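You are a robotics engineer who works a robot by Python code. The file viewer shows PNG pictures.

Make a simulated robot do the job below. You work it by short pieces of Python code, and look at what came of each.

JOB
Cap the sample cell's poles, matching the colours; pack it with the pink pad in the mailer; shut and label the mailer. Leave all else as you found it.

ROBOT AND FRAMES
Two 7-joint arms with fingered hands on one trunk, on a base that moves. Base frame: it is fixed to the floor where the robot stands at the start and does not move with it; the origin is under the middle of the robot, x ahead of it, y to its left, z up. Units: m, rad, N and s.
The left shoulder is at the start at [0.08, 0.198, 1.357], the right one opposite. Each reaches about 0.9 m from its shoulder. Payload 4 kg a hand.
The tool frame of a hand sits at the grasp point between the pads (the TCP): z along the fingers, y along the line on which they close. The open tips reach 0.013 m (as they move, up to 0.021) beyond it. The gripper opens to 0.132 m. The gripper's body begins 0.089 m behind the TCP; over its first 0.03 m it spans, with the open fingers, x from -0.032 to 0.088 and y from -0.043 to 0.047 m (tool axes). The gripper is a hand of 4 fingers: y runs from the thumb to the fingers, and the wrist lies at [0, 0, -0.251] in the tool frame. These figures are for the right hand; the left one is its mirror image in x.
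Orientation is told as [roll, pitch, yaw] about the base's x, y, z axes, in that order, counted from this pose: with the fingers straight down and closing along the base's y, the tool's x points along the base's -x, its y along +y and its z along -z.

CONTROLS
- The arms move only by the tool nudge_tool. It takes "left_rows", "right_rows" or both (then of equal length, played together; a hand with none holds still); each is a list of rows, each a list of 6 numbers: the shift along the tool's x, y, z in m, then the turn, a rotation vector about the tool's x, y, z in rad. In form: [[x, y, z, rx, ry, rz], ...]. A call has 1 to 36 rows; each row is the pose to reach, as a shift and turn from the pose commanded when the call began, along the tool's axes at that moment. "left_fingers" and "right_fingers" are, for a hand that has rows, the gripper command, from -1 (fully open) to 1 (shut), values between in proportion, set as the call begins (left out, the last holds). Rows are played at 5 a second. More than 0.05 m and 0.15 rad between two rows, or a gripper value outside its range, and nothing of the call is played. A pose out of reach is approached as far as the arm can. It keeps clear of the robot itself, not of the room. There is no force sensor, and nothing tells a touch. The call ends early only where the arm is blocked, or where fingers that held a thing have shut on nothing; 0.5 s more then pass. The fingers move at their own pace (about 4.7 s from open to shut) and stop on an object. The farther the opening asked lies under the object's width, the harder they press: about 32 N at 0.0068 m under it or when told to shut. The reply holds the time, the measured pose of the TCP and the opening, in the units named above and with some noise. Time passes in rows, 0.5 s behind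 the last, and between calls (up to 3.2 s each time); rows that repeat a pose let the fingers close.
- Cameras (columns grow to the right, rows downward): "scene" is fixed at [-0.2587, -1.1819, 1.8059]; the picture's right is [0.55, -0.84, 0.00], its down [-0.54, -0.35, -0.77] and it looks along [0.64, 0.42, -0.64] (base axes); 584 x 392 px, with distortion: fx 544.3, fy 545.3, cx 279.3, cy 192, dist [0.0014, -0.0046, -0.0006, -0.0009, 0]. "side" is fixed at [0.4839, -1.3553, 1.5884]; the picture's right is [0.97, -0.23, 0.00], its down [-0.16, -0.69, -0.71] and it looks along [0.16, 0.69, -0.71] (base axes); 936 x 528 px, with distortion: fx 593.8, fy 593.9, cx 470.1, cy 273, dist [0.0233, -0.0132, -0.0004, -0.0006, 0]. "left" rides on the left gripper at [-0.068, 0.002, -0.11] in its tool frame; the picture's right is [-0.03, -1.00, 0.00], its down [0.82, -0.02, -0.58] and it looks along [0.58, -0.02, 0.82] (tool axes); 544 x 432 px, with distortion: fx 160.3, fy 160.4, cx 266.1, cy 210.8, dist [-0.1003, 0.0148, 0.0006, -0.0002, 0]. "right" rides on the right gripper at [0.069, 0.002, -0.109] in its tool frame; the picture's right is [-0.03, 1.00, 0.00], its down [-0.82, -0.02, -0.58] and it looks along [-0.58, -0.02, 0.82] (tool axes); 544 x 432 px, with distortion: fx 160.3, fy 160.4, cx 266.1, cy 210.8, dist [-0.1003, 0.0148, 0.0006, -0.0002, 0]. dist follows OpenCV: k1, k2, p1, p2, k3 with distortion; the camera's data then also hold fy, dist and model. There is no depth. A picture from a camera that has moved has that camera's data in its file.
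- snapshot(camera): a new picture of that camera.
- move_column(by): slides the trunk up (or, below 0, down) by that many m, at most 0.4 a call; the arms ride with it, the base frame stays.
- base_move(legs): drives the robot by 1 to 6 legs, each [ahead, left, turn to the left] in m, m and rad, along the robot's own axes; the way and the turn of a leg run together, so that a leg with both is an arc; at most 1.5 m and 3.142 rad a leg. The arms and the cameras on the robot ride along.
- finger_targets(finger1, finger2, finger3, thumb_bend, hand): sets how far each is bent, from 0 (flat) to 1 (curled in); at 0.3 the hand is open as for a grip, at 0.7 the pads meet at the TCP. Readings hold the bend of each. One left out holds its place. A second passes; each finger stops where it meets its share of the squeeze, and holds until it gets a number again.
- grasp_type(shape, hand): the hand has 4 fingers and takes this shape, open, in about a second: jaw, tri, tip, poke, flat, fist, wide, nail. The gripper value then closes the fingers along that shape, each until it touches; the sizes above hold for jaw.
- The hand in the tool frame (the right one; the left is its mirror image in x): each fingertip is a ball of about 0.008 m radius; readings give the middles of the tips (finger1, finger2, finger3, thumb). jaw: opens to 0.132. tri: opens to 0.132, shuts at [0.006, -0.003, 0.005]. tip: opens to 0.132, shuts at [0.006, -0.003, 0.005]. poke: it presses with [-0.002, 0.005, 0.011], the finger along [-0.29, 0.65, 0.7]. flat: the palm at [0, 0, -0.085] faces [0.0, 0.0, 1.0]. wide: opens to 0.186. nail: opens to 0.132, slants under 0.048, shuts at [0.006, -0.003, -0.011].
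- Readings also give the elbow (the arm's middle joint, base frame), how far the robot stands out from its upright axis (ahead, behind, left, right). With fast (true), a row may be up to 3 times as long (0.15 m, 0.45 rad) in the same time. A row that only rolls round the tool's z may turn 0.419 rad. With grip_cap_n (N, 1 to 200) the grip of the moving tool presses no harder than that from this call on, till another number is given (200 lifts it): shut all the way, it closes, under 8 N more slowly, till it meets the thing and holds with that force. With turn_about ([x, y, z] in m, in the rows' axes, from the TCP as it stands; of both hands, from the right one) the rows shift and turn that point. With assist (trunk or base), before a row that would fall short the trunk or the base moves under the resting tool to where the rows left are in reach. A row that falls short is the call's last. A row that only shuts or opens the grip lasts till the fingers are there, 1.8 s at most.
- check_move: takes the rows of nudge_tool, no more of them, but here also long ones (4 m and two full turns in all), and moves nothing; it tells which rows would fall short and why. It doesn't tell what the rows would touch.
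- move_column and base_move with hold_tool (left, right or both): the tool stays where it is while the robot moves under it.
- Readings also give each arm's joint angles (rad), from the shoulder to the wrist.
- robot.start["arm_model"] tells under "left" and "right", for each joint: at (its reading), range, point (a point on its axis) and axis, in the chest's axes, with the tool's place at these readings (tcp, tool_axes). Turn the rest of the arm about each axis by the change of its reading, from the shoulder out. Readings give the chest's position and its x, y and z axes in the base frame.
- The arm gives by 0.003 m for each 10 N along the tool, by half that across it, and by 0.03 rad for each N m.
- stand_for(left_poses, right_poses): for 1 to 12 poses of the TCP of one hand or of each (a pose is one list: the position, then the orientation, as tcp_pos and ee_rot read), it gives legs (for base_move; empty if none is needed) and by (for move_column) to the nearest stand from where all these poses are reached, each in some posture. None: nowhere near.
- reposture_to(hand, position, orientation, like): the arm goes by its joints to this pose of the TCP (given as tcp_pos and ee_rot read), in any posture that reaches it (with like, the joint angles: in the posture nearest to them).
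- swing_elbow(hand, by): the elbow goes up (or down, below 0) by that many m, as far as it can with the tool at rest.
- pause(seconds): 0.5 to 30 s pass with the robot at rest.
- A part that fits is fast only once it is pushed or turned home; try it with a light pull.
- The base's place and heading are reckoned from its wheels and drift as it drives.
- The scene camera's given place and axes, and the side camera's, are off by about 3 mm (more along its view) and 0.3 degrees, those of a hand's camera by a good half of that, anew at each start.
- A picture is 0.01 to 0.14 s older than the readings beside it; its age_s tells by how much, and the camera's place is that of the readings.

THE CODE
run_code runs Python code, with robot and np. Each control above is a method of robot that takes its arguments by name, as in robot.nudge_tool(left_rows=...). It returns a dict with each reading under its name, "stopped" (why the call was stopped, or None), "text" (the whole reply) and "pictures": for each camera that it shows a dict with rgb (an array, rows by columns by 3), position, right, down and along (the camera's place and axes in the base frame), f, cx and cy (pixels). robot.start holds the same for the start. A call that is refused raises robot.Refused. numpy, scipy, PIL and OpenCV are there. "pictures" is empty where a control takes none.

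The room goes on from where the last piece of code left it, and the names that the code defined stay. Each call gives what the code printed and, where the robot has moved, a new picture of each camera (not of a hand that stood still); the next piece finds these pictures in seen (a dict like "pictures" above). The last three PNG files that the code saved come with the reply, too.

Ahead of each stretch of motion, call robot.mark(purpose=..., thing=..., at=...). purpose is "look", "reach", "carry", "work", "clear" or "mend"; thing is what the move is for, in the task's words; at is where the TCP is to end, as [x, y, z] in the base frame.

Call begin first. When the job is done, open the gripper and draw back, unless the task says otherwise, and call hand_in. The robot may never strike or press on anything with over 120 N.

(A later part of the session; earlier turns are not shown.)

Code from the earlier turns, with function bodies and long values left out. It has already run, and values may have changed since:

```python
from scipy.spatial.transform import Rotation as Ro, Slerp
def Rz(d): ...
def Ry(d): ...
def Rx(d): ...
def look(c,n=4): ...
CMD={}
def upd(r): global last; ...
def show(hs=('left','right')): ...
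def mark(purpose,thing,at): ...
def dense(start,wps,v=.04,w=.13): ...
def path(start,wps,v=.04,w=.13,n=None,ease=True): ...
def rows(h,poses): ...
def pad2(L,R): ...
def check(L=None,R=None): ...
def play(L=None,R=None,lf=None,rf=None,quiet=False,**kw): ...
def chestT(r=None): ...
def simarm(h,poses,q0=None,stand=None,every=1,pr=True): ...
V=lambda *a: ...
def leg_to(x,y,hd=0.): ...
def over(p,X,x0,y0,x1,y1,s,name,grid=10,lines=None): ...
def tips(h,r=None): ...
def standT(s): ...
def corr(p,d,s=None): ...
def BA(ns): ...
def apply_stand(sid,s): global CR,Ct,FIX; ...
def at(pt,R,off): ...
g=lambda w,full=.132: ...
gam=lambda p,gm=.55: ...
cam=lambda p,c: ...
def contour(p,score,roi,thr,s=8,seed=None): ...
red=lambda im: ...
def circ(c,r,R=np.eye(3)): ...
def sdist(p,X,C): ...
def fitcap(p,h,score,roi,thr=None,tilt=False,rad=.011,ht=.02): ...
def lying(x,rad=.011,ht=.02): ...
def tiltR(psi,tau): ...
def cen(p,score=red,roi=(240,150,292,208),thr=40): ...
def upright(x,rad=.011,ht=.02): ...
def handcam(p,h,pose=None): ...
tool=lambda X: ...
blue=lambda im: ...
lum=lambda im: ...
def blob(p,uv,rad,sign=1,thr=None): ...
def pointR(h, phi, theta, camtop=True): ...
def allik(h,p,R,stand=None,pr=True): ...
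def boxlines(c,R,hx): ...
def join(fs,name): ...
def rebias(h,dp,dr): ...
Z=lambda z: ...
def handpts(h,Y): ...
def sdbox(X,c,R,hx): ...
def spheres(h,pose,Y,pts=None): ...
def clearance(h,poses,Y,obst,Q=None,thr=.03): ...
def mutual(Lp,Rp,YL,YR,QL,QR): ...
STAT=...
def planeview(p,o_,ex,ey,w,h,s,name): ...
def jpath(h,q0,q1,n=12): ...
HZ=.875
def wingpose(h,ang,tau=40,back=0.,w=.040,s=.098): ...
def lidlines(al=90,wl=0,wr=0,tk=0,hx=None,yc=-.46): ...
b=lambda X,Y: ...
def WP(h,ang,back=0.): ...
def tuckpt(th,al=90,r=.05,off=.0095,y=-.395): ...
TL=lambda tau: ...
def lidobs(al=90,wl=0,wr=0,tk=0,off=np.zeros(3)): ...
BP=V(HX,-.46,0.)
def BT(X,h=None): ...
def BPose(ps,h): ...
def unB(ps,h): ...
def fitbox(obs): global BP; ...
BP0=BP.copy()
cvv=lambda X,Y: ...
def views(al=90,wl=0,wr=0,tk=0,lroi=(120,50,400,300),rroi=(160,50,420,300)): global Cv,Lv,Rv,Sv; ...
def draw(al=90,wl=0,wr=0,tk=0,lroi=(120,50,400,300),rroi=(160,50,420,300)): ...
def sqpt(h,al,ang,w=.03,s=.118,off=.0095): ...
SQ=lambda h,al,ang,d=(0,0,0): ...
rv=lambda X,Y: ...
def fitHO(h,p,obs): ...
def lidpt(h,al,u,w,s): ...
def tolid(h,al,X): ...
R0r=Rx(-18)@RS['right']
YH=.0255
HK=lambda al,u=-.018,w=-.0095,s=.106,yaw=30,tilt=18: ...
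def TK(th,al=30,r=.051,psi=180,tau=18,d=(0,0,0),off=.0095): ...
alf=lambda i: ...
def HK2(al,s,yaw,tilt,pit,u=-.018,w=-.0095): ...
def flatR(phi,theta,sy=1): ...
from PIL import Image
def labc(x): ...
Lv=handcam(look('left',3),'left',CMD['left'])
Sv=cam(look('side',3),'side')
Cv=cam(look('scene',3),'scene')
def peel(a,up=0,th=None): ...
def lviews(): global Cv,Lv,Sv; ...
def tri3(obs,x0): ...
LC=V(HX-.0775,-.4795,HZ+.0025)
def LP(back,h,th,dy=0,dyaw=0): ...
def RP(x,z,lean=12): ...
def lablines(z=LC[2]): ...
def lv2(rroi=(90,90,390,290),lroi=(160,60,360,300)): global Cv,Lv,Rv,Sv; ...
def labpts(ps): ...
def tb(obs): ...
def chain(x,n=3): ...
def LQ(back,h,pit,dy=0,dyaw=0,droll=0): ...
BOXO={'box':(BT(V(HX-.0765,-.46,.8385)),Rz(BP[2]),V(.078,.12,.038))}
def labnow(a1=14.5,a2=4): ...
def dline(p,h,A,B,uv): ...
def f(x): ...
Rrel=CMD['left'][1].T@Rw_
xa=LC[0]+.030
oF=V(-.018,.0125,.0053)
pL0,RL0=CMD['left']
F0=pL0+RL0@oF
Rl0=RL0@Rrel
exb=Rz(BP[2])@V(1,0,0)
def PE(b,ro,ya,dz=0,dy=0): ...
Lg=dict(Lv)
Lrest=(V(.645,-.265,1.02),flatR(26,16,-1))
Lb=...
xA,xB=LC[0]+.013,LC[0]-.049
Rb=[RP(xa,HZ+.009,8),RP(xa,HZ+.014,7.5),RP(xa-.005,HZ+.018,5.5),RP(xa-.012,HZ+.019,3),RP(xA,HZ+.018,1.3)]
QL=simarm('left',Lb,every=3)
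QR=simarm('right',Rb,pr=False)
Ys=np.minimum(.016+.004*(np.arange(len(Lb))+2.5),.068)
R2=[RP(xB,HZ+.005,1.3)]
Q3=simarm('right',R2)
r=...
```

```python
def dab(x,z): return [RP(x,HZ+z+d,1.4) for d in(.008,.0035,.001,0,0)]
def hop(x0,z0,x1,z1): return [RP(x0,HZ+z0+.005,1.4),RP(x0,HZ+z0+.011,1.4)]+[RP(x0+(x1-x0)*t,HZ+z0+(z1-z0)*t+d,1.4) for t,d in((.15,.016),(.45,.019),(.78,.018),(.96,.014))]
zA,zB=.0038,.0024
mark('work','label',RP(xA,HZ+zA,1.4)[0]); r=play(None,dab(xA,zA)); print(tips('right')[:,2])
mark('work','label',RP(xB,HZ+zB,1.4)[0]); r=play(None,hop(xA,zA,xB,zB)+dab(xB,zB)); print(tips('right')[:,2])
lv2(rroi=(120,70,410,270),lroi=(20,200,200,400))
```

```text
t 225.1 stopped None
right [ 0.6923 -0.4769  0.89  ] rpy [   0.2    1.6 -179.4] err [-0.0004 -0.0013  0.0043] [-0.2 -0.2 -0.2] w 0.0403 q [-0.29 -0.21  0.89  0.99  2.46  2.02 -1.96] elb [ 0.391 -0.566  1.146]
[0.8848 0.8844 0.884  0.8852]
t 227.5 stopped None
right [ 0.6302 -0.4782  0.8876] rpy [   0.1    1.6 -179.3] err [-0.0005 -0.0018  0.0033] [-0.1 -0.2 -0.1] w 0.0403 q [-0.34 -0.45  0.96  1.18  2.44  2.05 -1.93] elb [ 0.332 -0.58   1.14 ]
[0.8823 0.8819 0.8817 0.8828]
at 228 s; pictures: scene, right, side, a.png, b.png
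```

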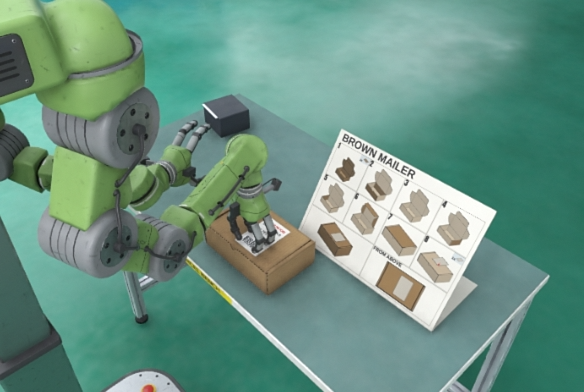

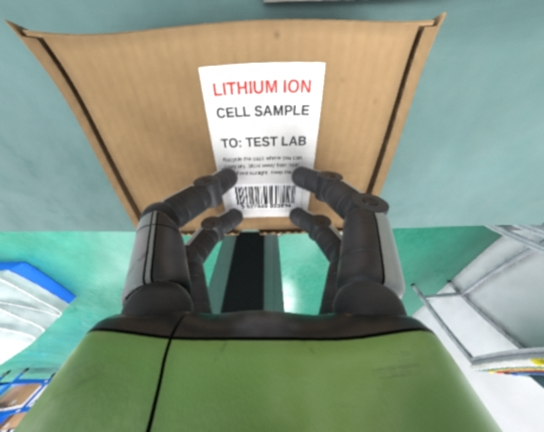

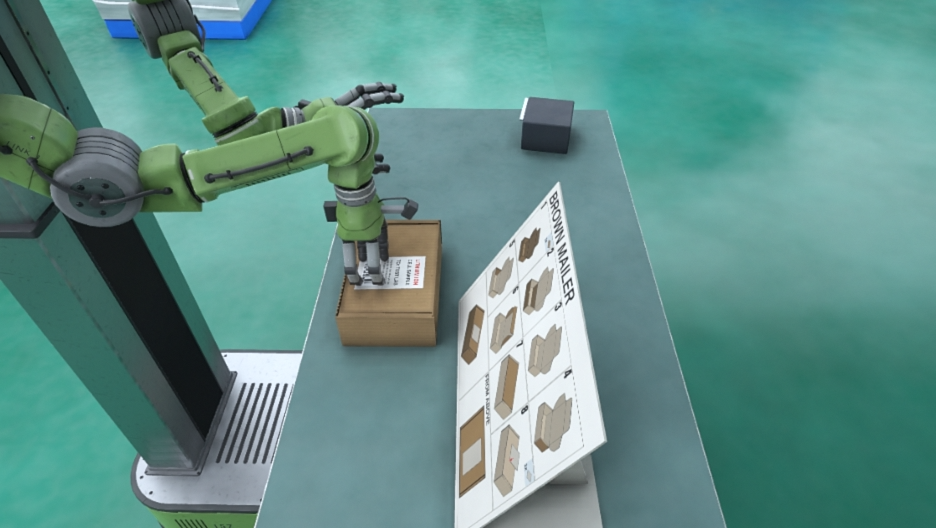

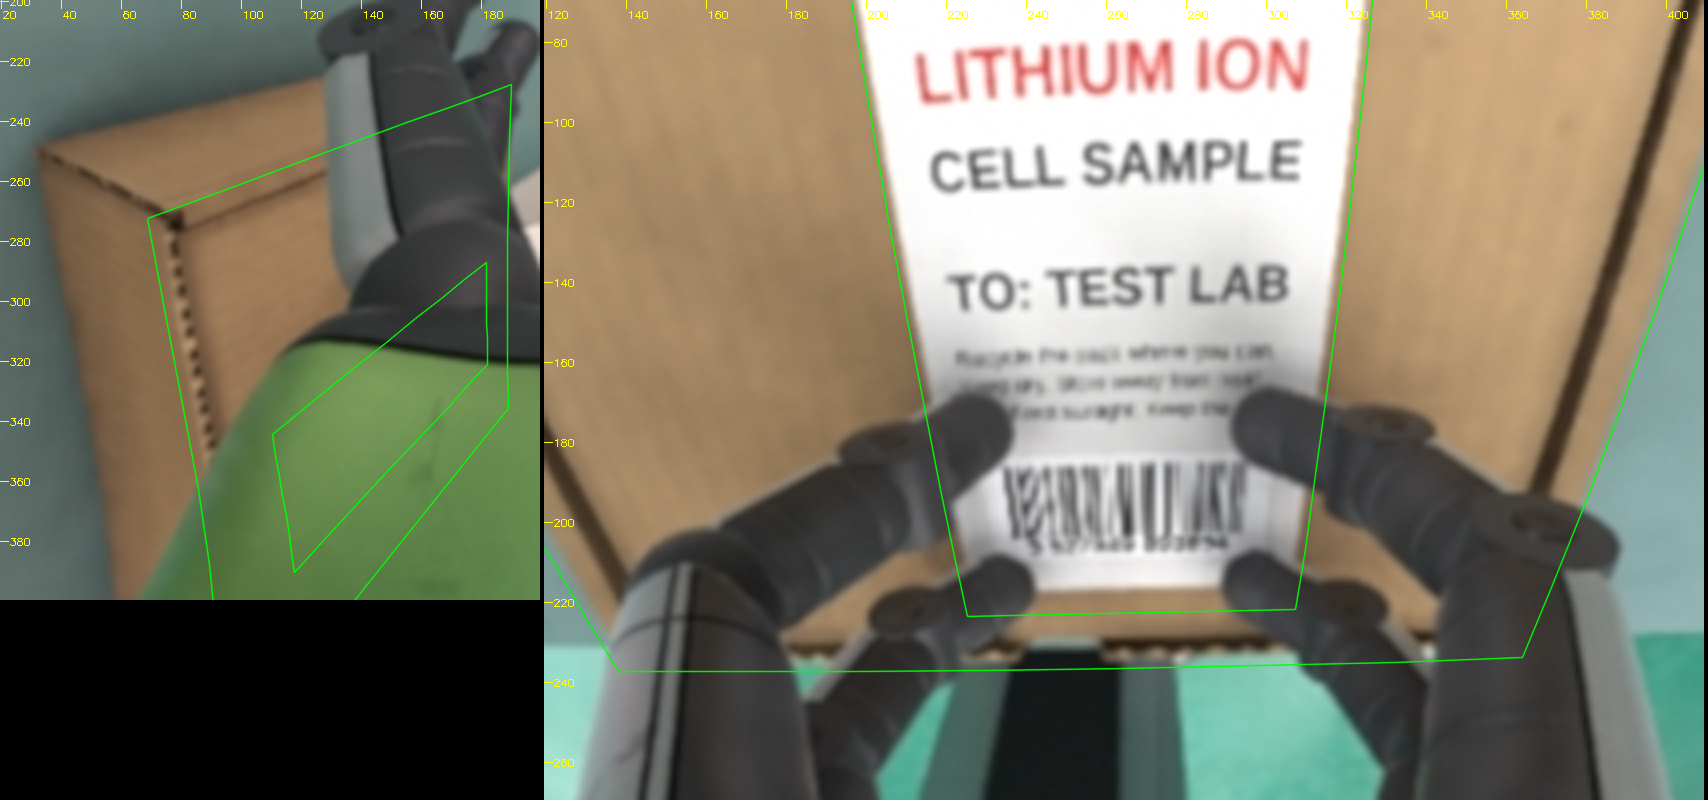

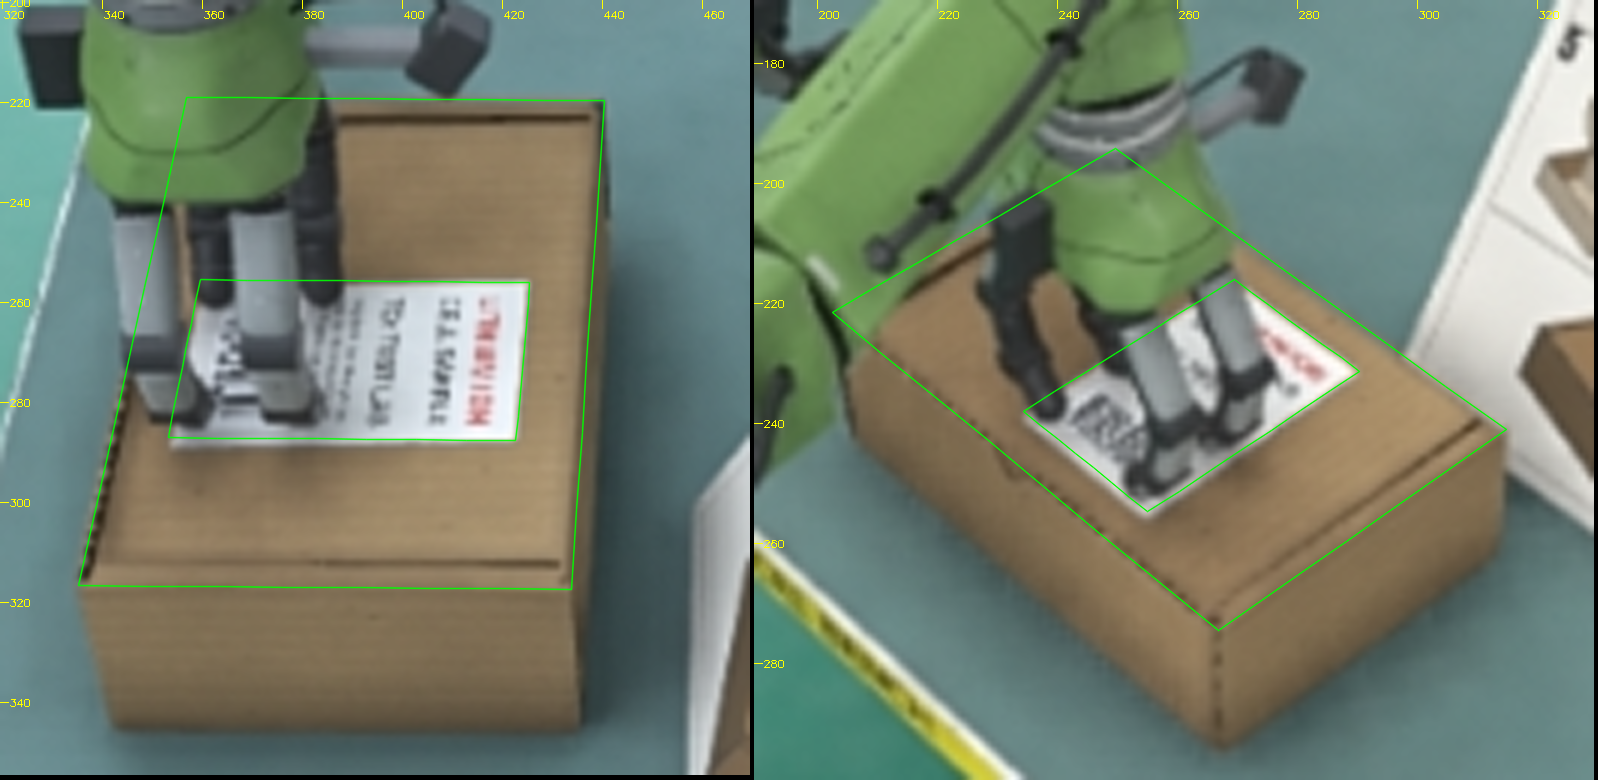

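```python
Sv1,Cv1=Sv,Cv
xB2=LC[0]-.046; xA2=LC[0]+.007
mark('work','label',RP(xB2,HZ+zB,1.4)[0])
r=play(None,[RP(xB,HZ+zB+.005,1.4),RP(xB,HZ+zB+.011,1.4)],quiet=True)
r=play(None,[RP(xB+.001,HZ+zB+.012,1.4),RP(xB+.0025,HZ+zB+.0115,1.4)]+dab(xB2,zB),rf=g(.003,.186)); print(tips('right')[:,2])
mark('work','label',RP(xA2+.006,HZ+zA,1.4)[0])
r=play(None,hop(xB2,zB,xA2,zA)+dab(xA2,zA)+[RP(xA2+d,HZ+zA+e,1.4) for d,e in((.001,.0015),(.003,.0022),(.005,.0024),(.006,.0024))]); print(tips('right')[:,2])
lv2(rroi=(120,100,410,280),lroi=(20,200,200,400))
over(Sv1,None,330,240,445,325,7,'t1.png',10);over(Sv,None,330,240,445,325,7,'t2.png',10);join(['t1.png','t2.png'],'b.png')
```

```text
t 230.3 stopped None
right [ 0.6354 -0.4774  0.8885] rpy [   0.2    1.7 -179.5] err [ 0.0017 -0.001   0.0042] [-0.2 -0.3 -0.3] w 0.0018 q [-0.34 -0.44  0.96  1.17  2.44  2.05 -1.93] elb [ 0.335 -0.578  1.139]
[0.8838 0.8829 0.8835 0.8835]
t 233.8 stopped None
right [ 0.6921 -0.4779  0.8888] rpy [   0.2    1.5 -179.4] err [-0.0006 -0.0023  0.0007] [-0.2 -0.1 -0.1] w 0.0001 q [-0.29 -0.21  0.89  0.99  2.46  2.02 -1.96] elb [ 0.389 -0.568  1.144]
[0.8854 0.8846 0.8844 0.8854]
at 234 s; pictures: scene, right, side, a.png, b.png
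```

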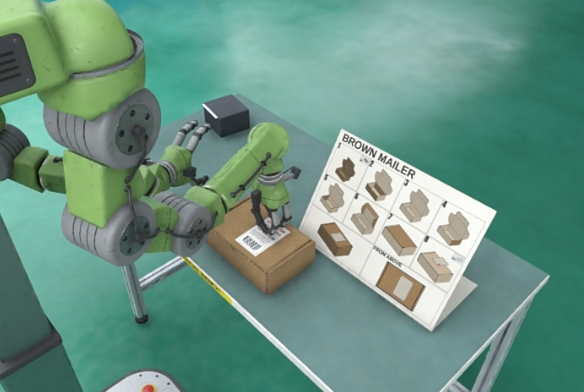

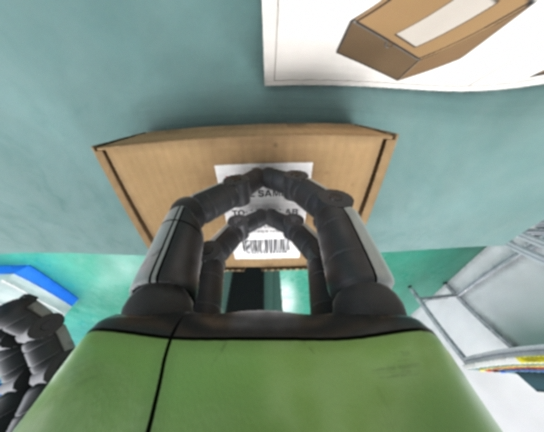

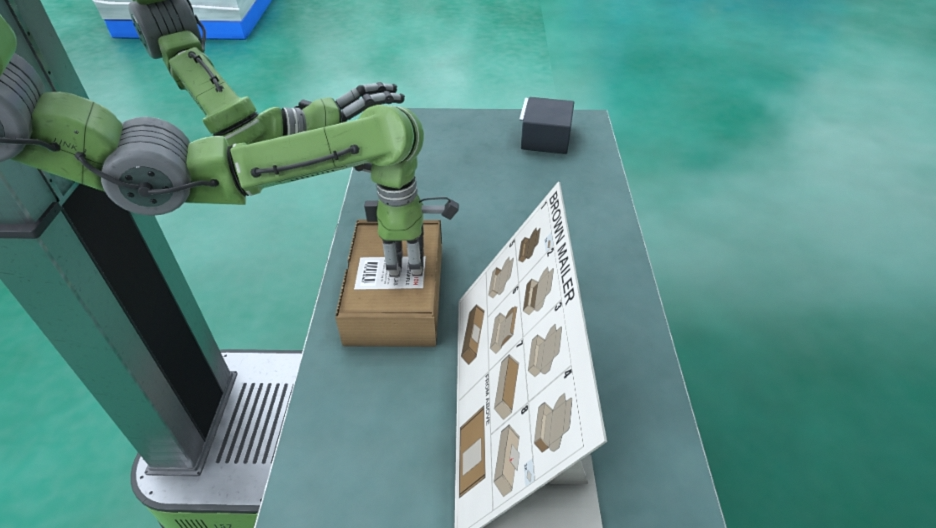

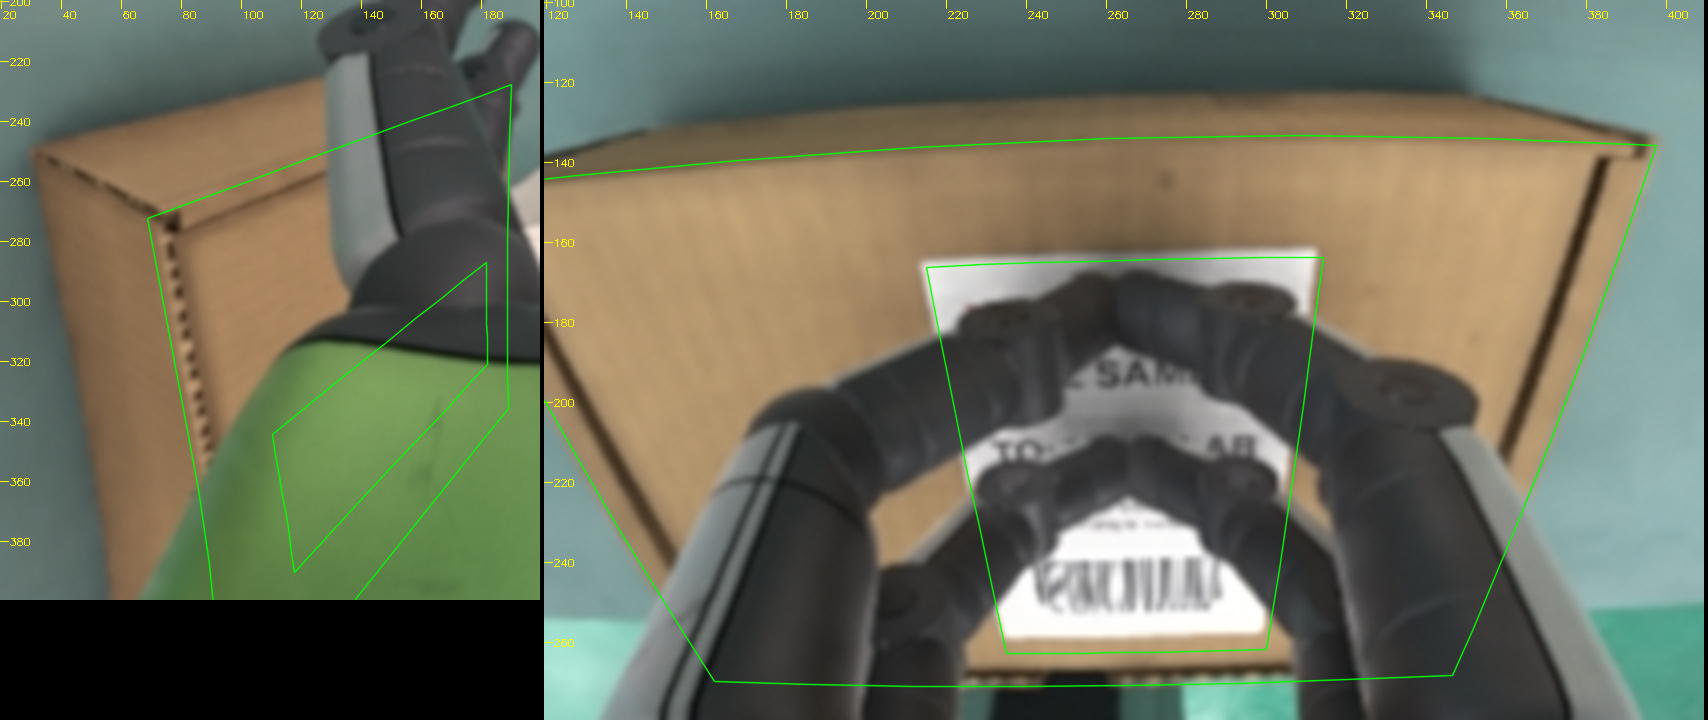

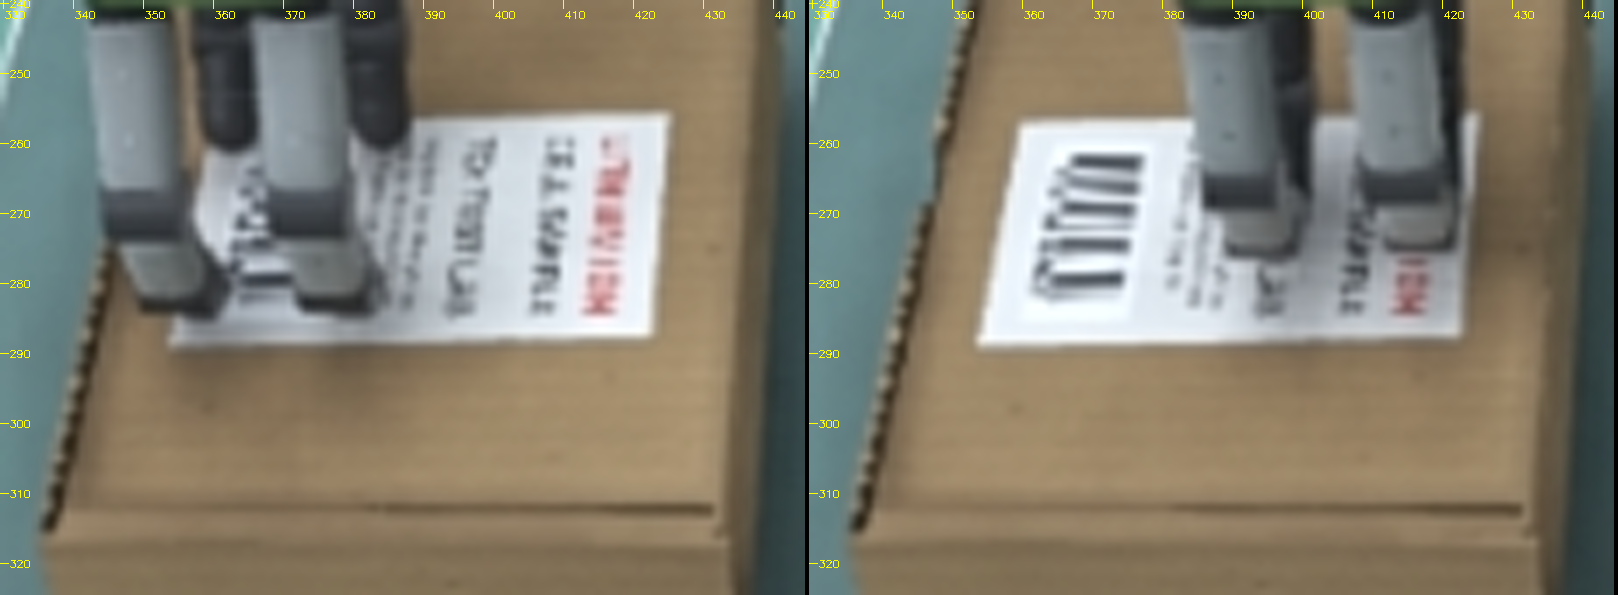

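```python
Rrest=(V(.69,-.655,1.075),Ry(-12)@Rz(91)@R0r)
Rb=path(CMD['right'],[(CMD['right'][0]+V(0,-.002,.03),CMD['right'][1]),Rrest],v=.028,w=.1)
QR=simarm('right',Rb,every=20); clearance('right',Rb[-1:],.068,{**STAT,**BOXO},QR[-1:],.3)
mark('clear','label',Rrest[0])
r=play(None,Rb,rf=g(.12,.186))
lv2(rroi=(90,100,290,240),lroi=(20,200,200,430))
```

```text
0 e0.000 [-0.29 -0.21  0.91  0.99  2.44  2.06 -1.99] elb [ 0.39 -0.56  1.15] wr [ 0.69 -0.48  1.15]
11 e0.000 [ 0.18 -0.56  1.48  1.17  2.27  2.4  -2.66] elb [ 0.36 -0.6   1.2 ] wr [ 0.64 -0.65  1.32]
right {'table': (0.2571, 0, 'tip'), 'card': (0.1807, 0, 'tip'), 'box': (0.1817, 0, 'tip')}
t 236.8 stopped None
right [ 0.6902 -0.6584  1.0749] rpy [   0.1   11.9 -178.9] err [ 0.0002 -0.0034 -0.0001] [0.1 0.1 0.1] w 0.1196 q [ 0.19 -0.56  1.48  1.18  2.26  2.41 -2.68] elb [ 0.359 -0.607  1.202]
at 237 s; pictures: scene, right, side, a.png, b.png
```

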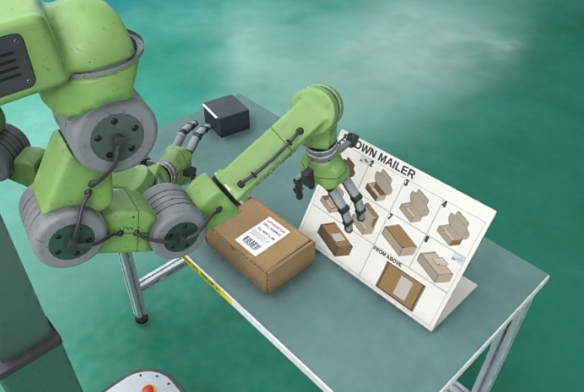

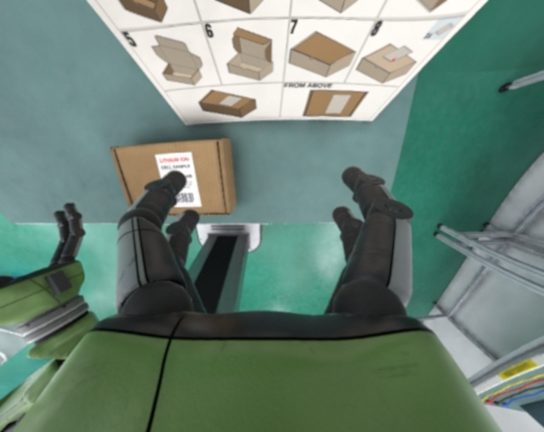

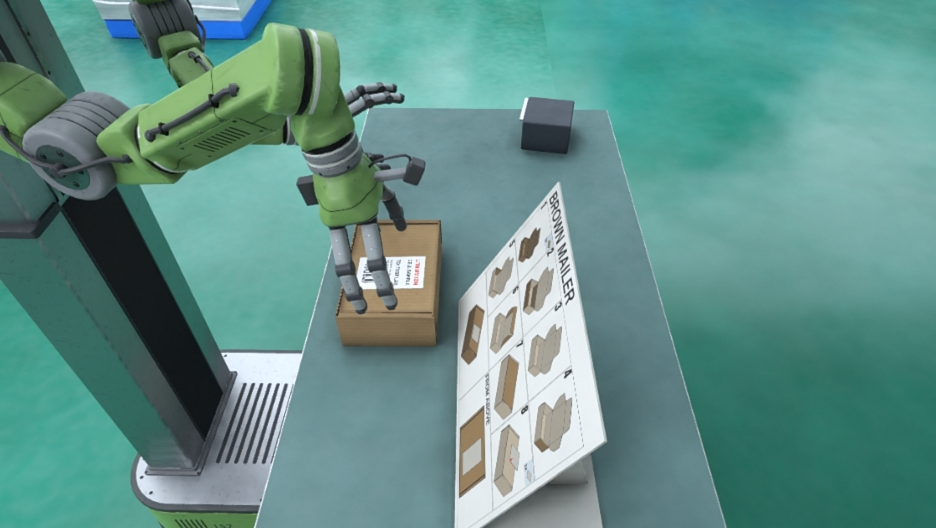

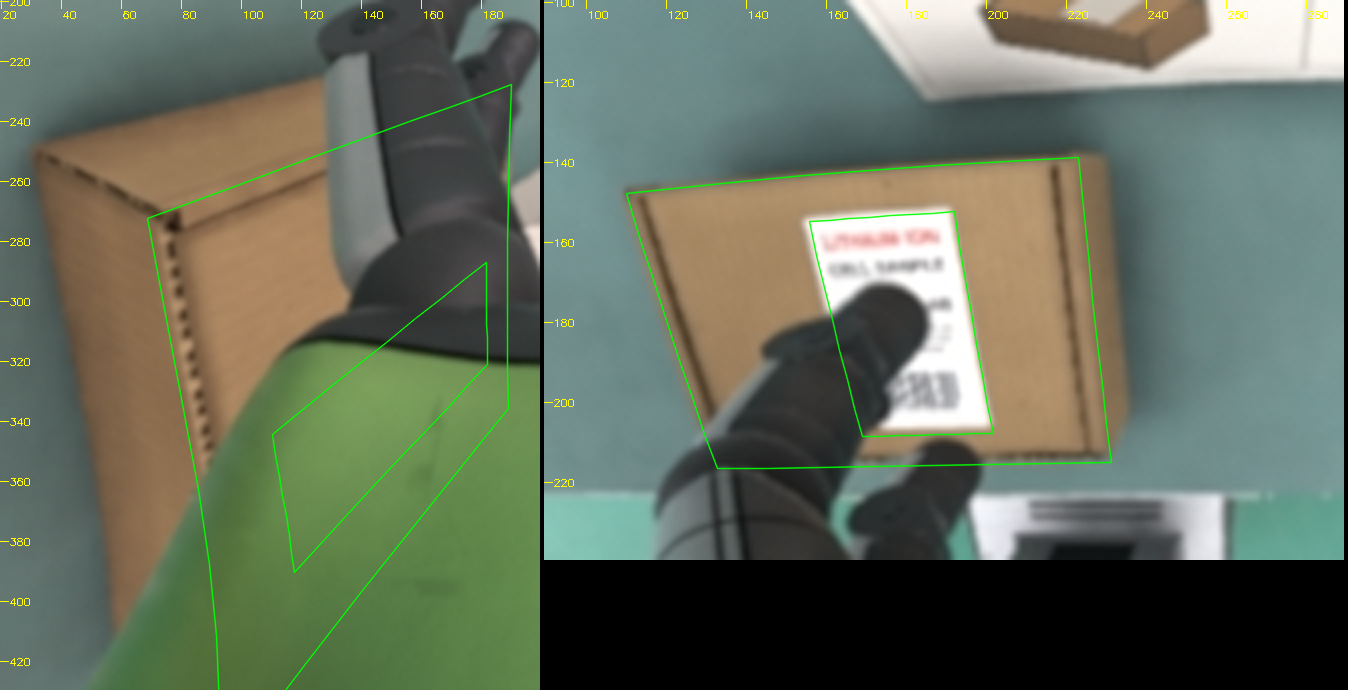

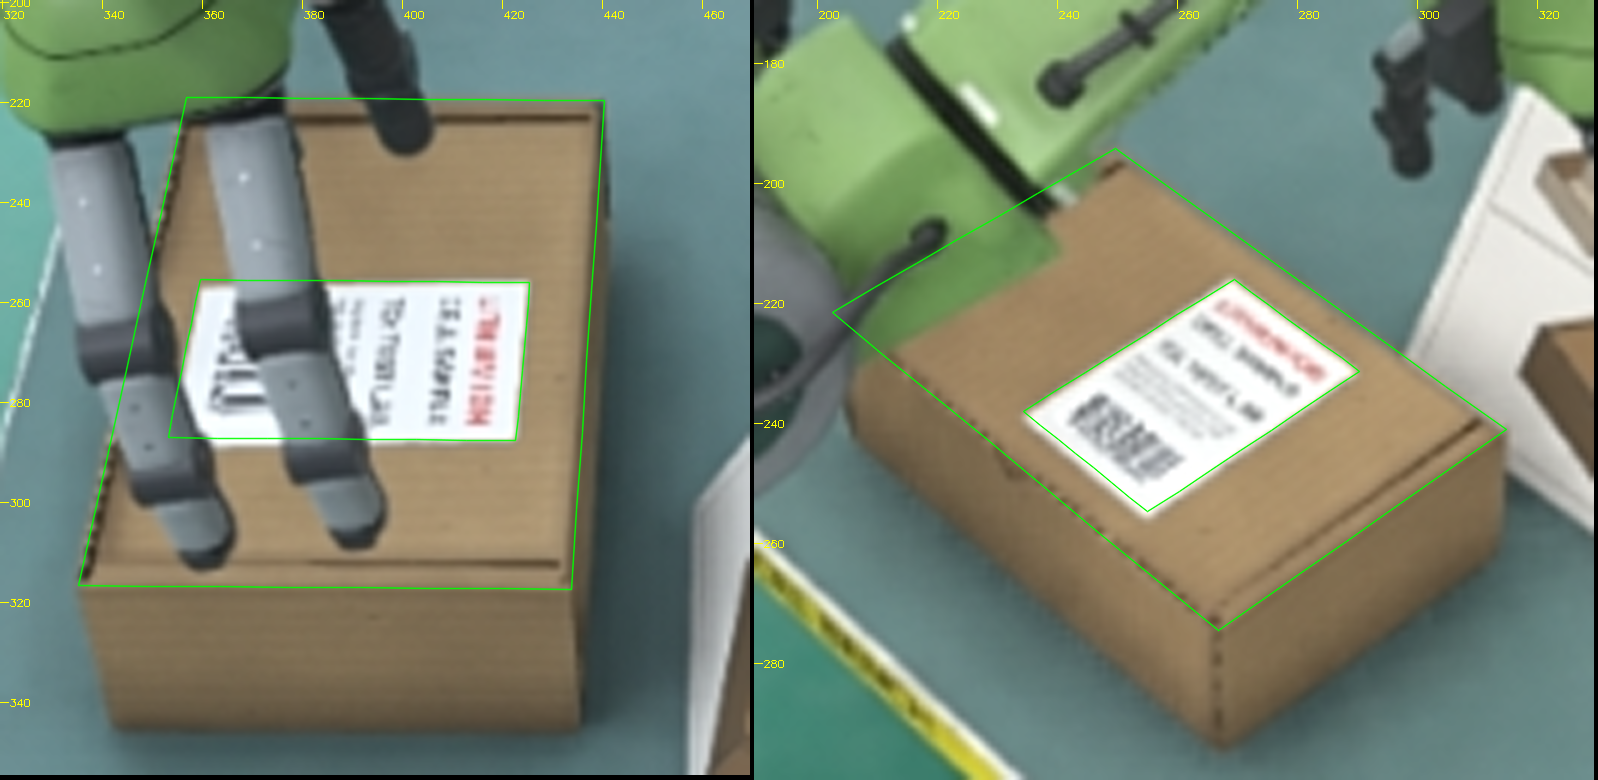

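```python
s0=robot.start['pictures']; print(s0.keys(),'mailer moved',(BP-BP0).round(4))
Image.fromarray(np.vstack([s0['side']['rgb'][60:,250:780],Sv['rgb'][60:,250:780]])).resize((795,1404),Image.LANCZOS).save('a.png')
Image.fromarray(np.hstack([s0['scene']['rgb'],Cv['rgb']])).resize((1752,588),Image.LANCZOS).save('b.png')
Sx=cam(look('side',8),'side'); eyc=V(.149,0,.266); eyc/=np.linalg.norm(eyc)
planeview(Sx,V(.775,-.477,.80),V(0,-1,0),eyc,(-.01,.44),(-.01,.32),3200,'c.png')
```

```text
dict_keys(['scene', 'right', 'left', 'side']) mailer moved [-0.008  -0.0019  0.4069]
at 237 s; pictures: a.png, b.png, c.png
```

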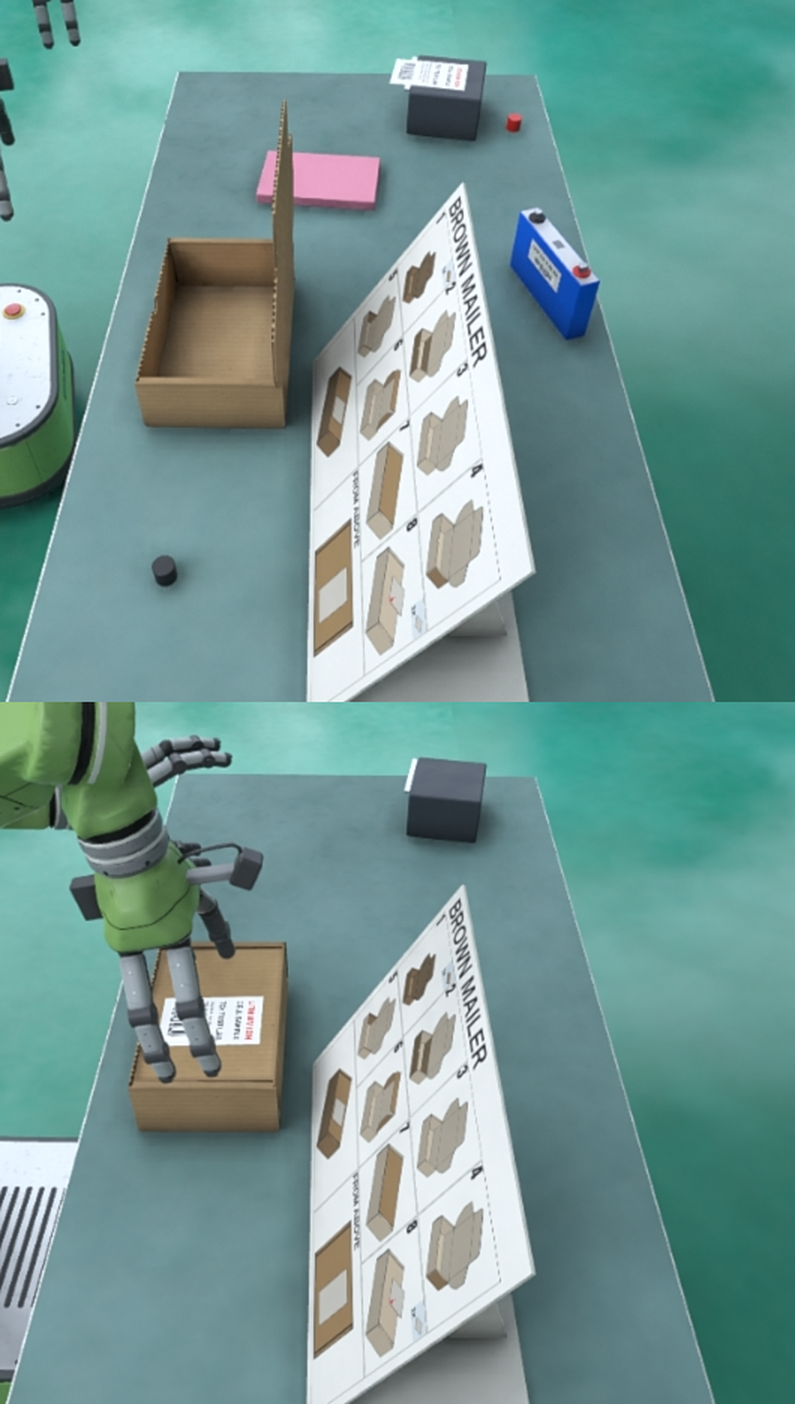

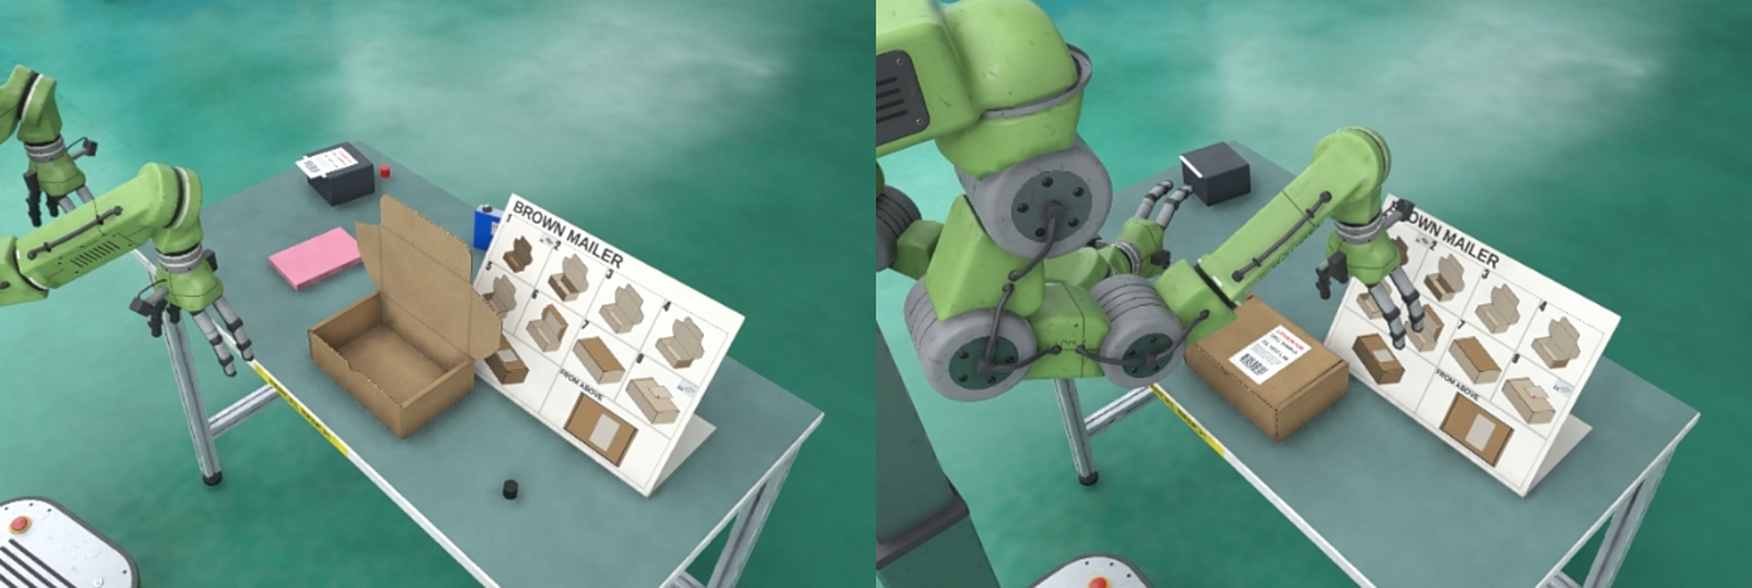

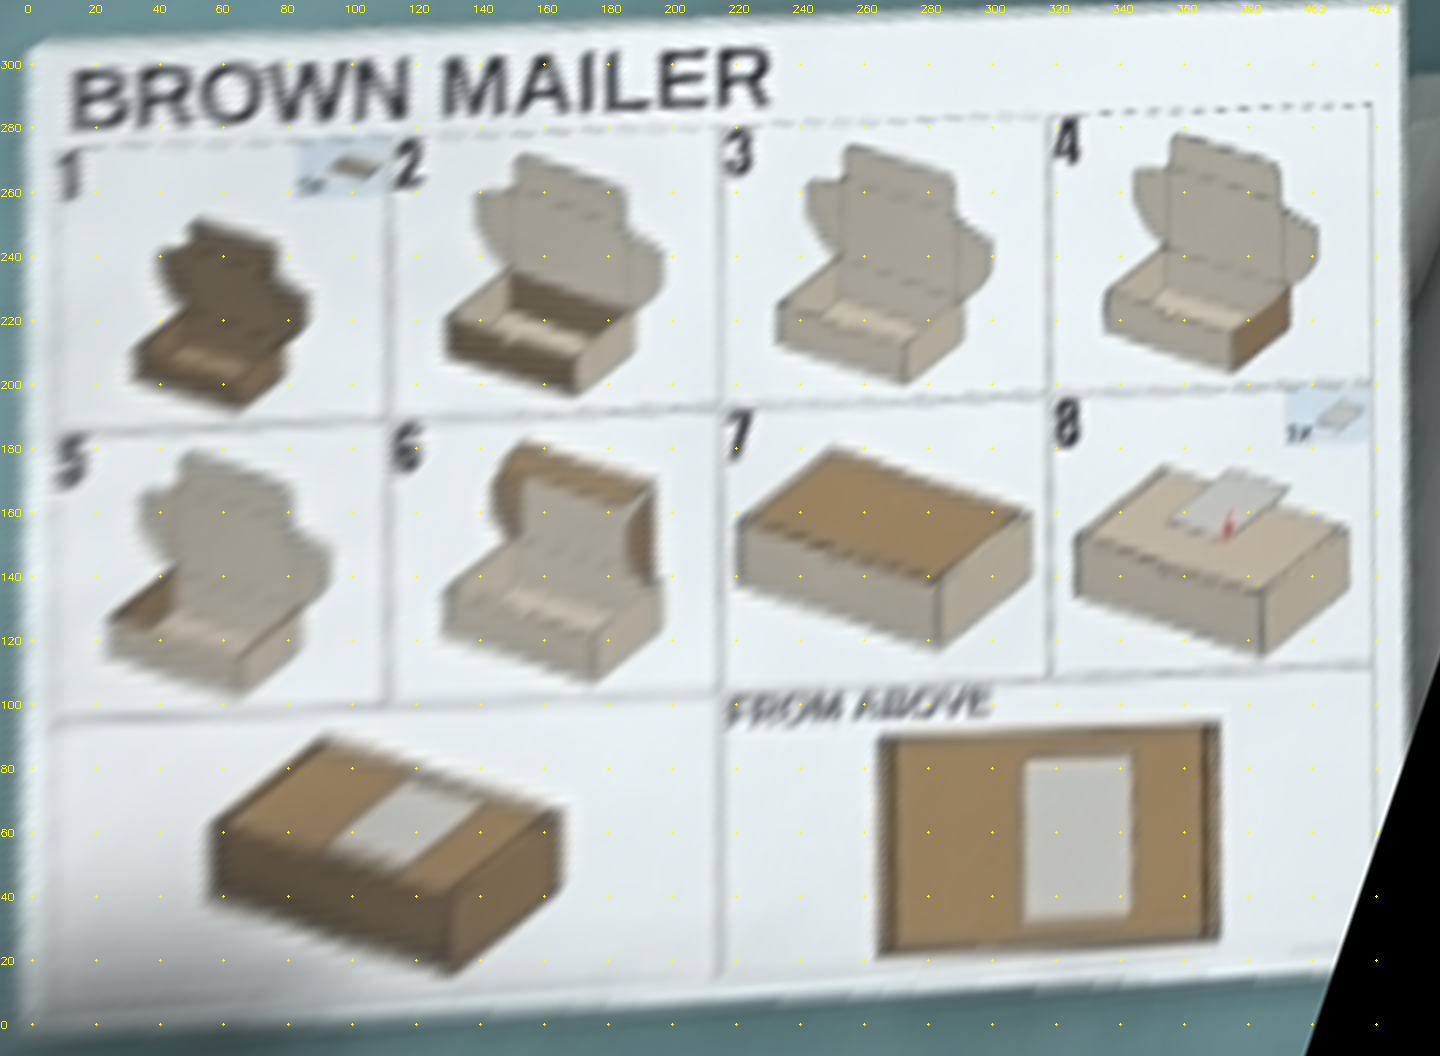

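Request:
hand_in()

```text
Handed in.
```

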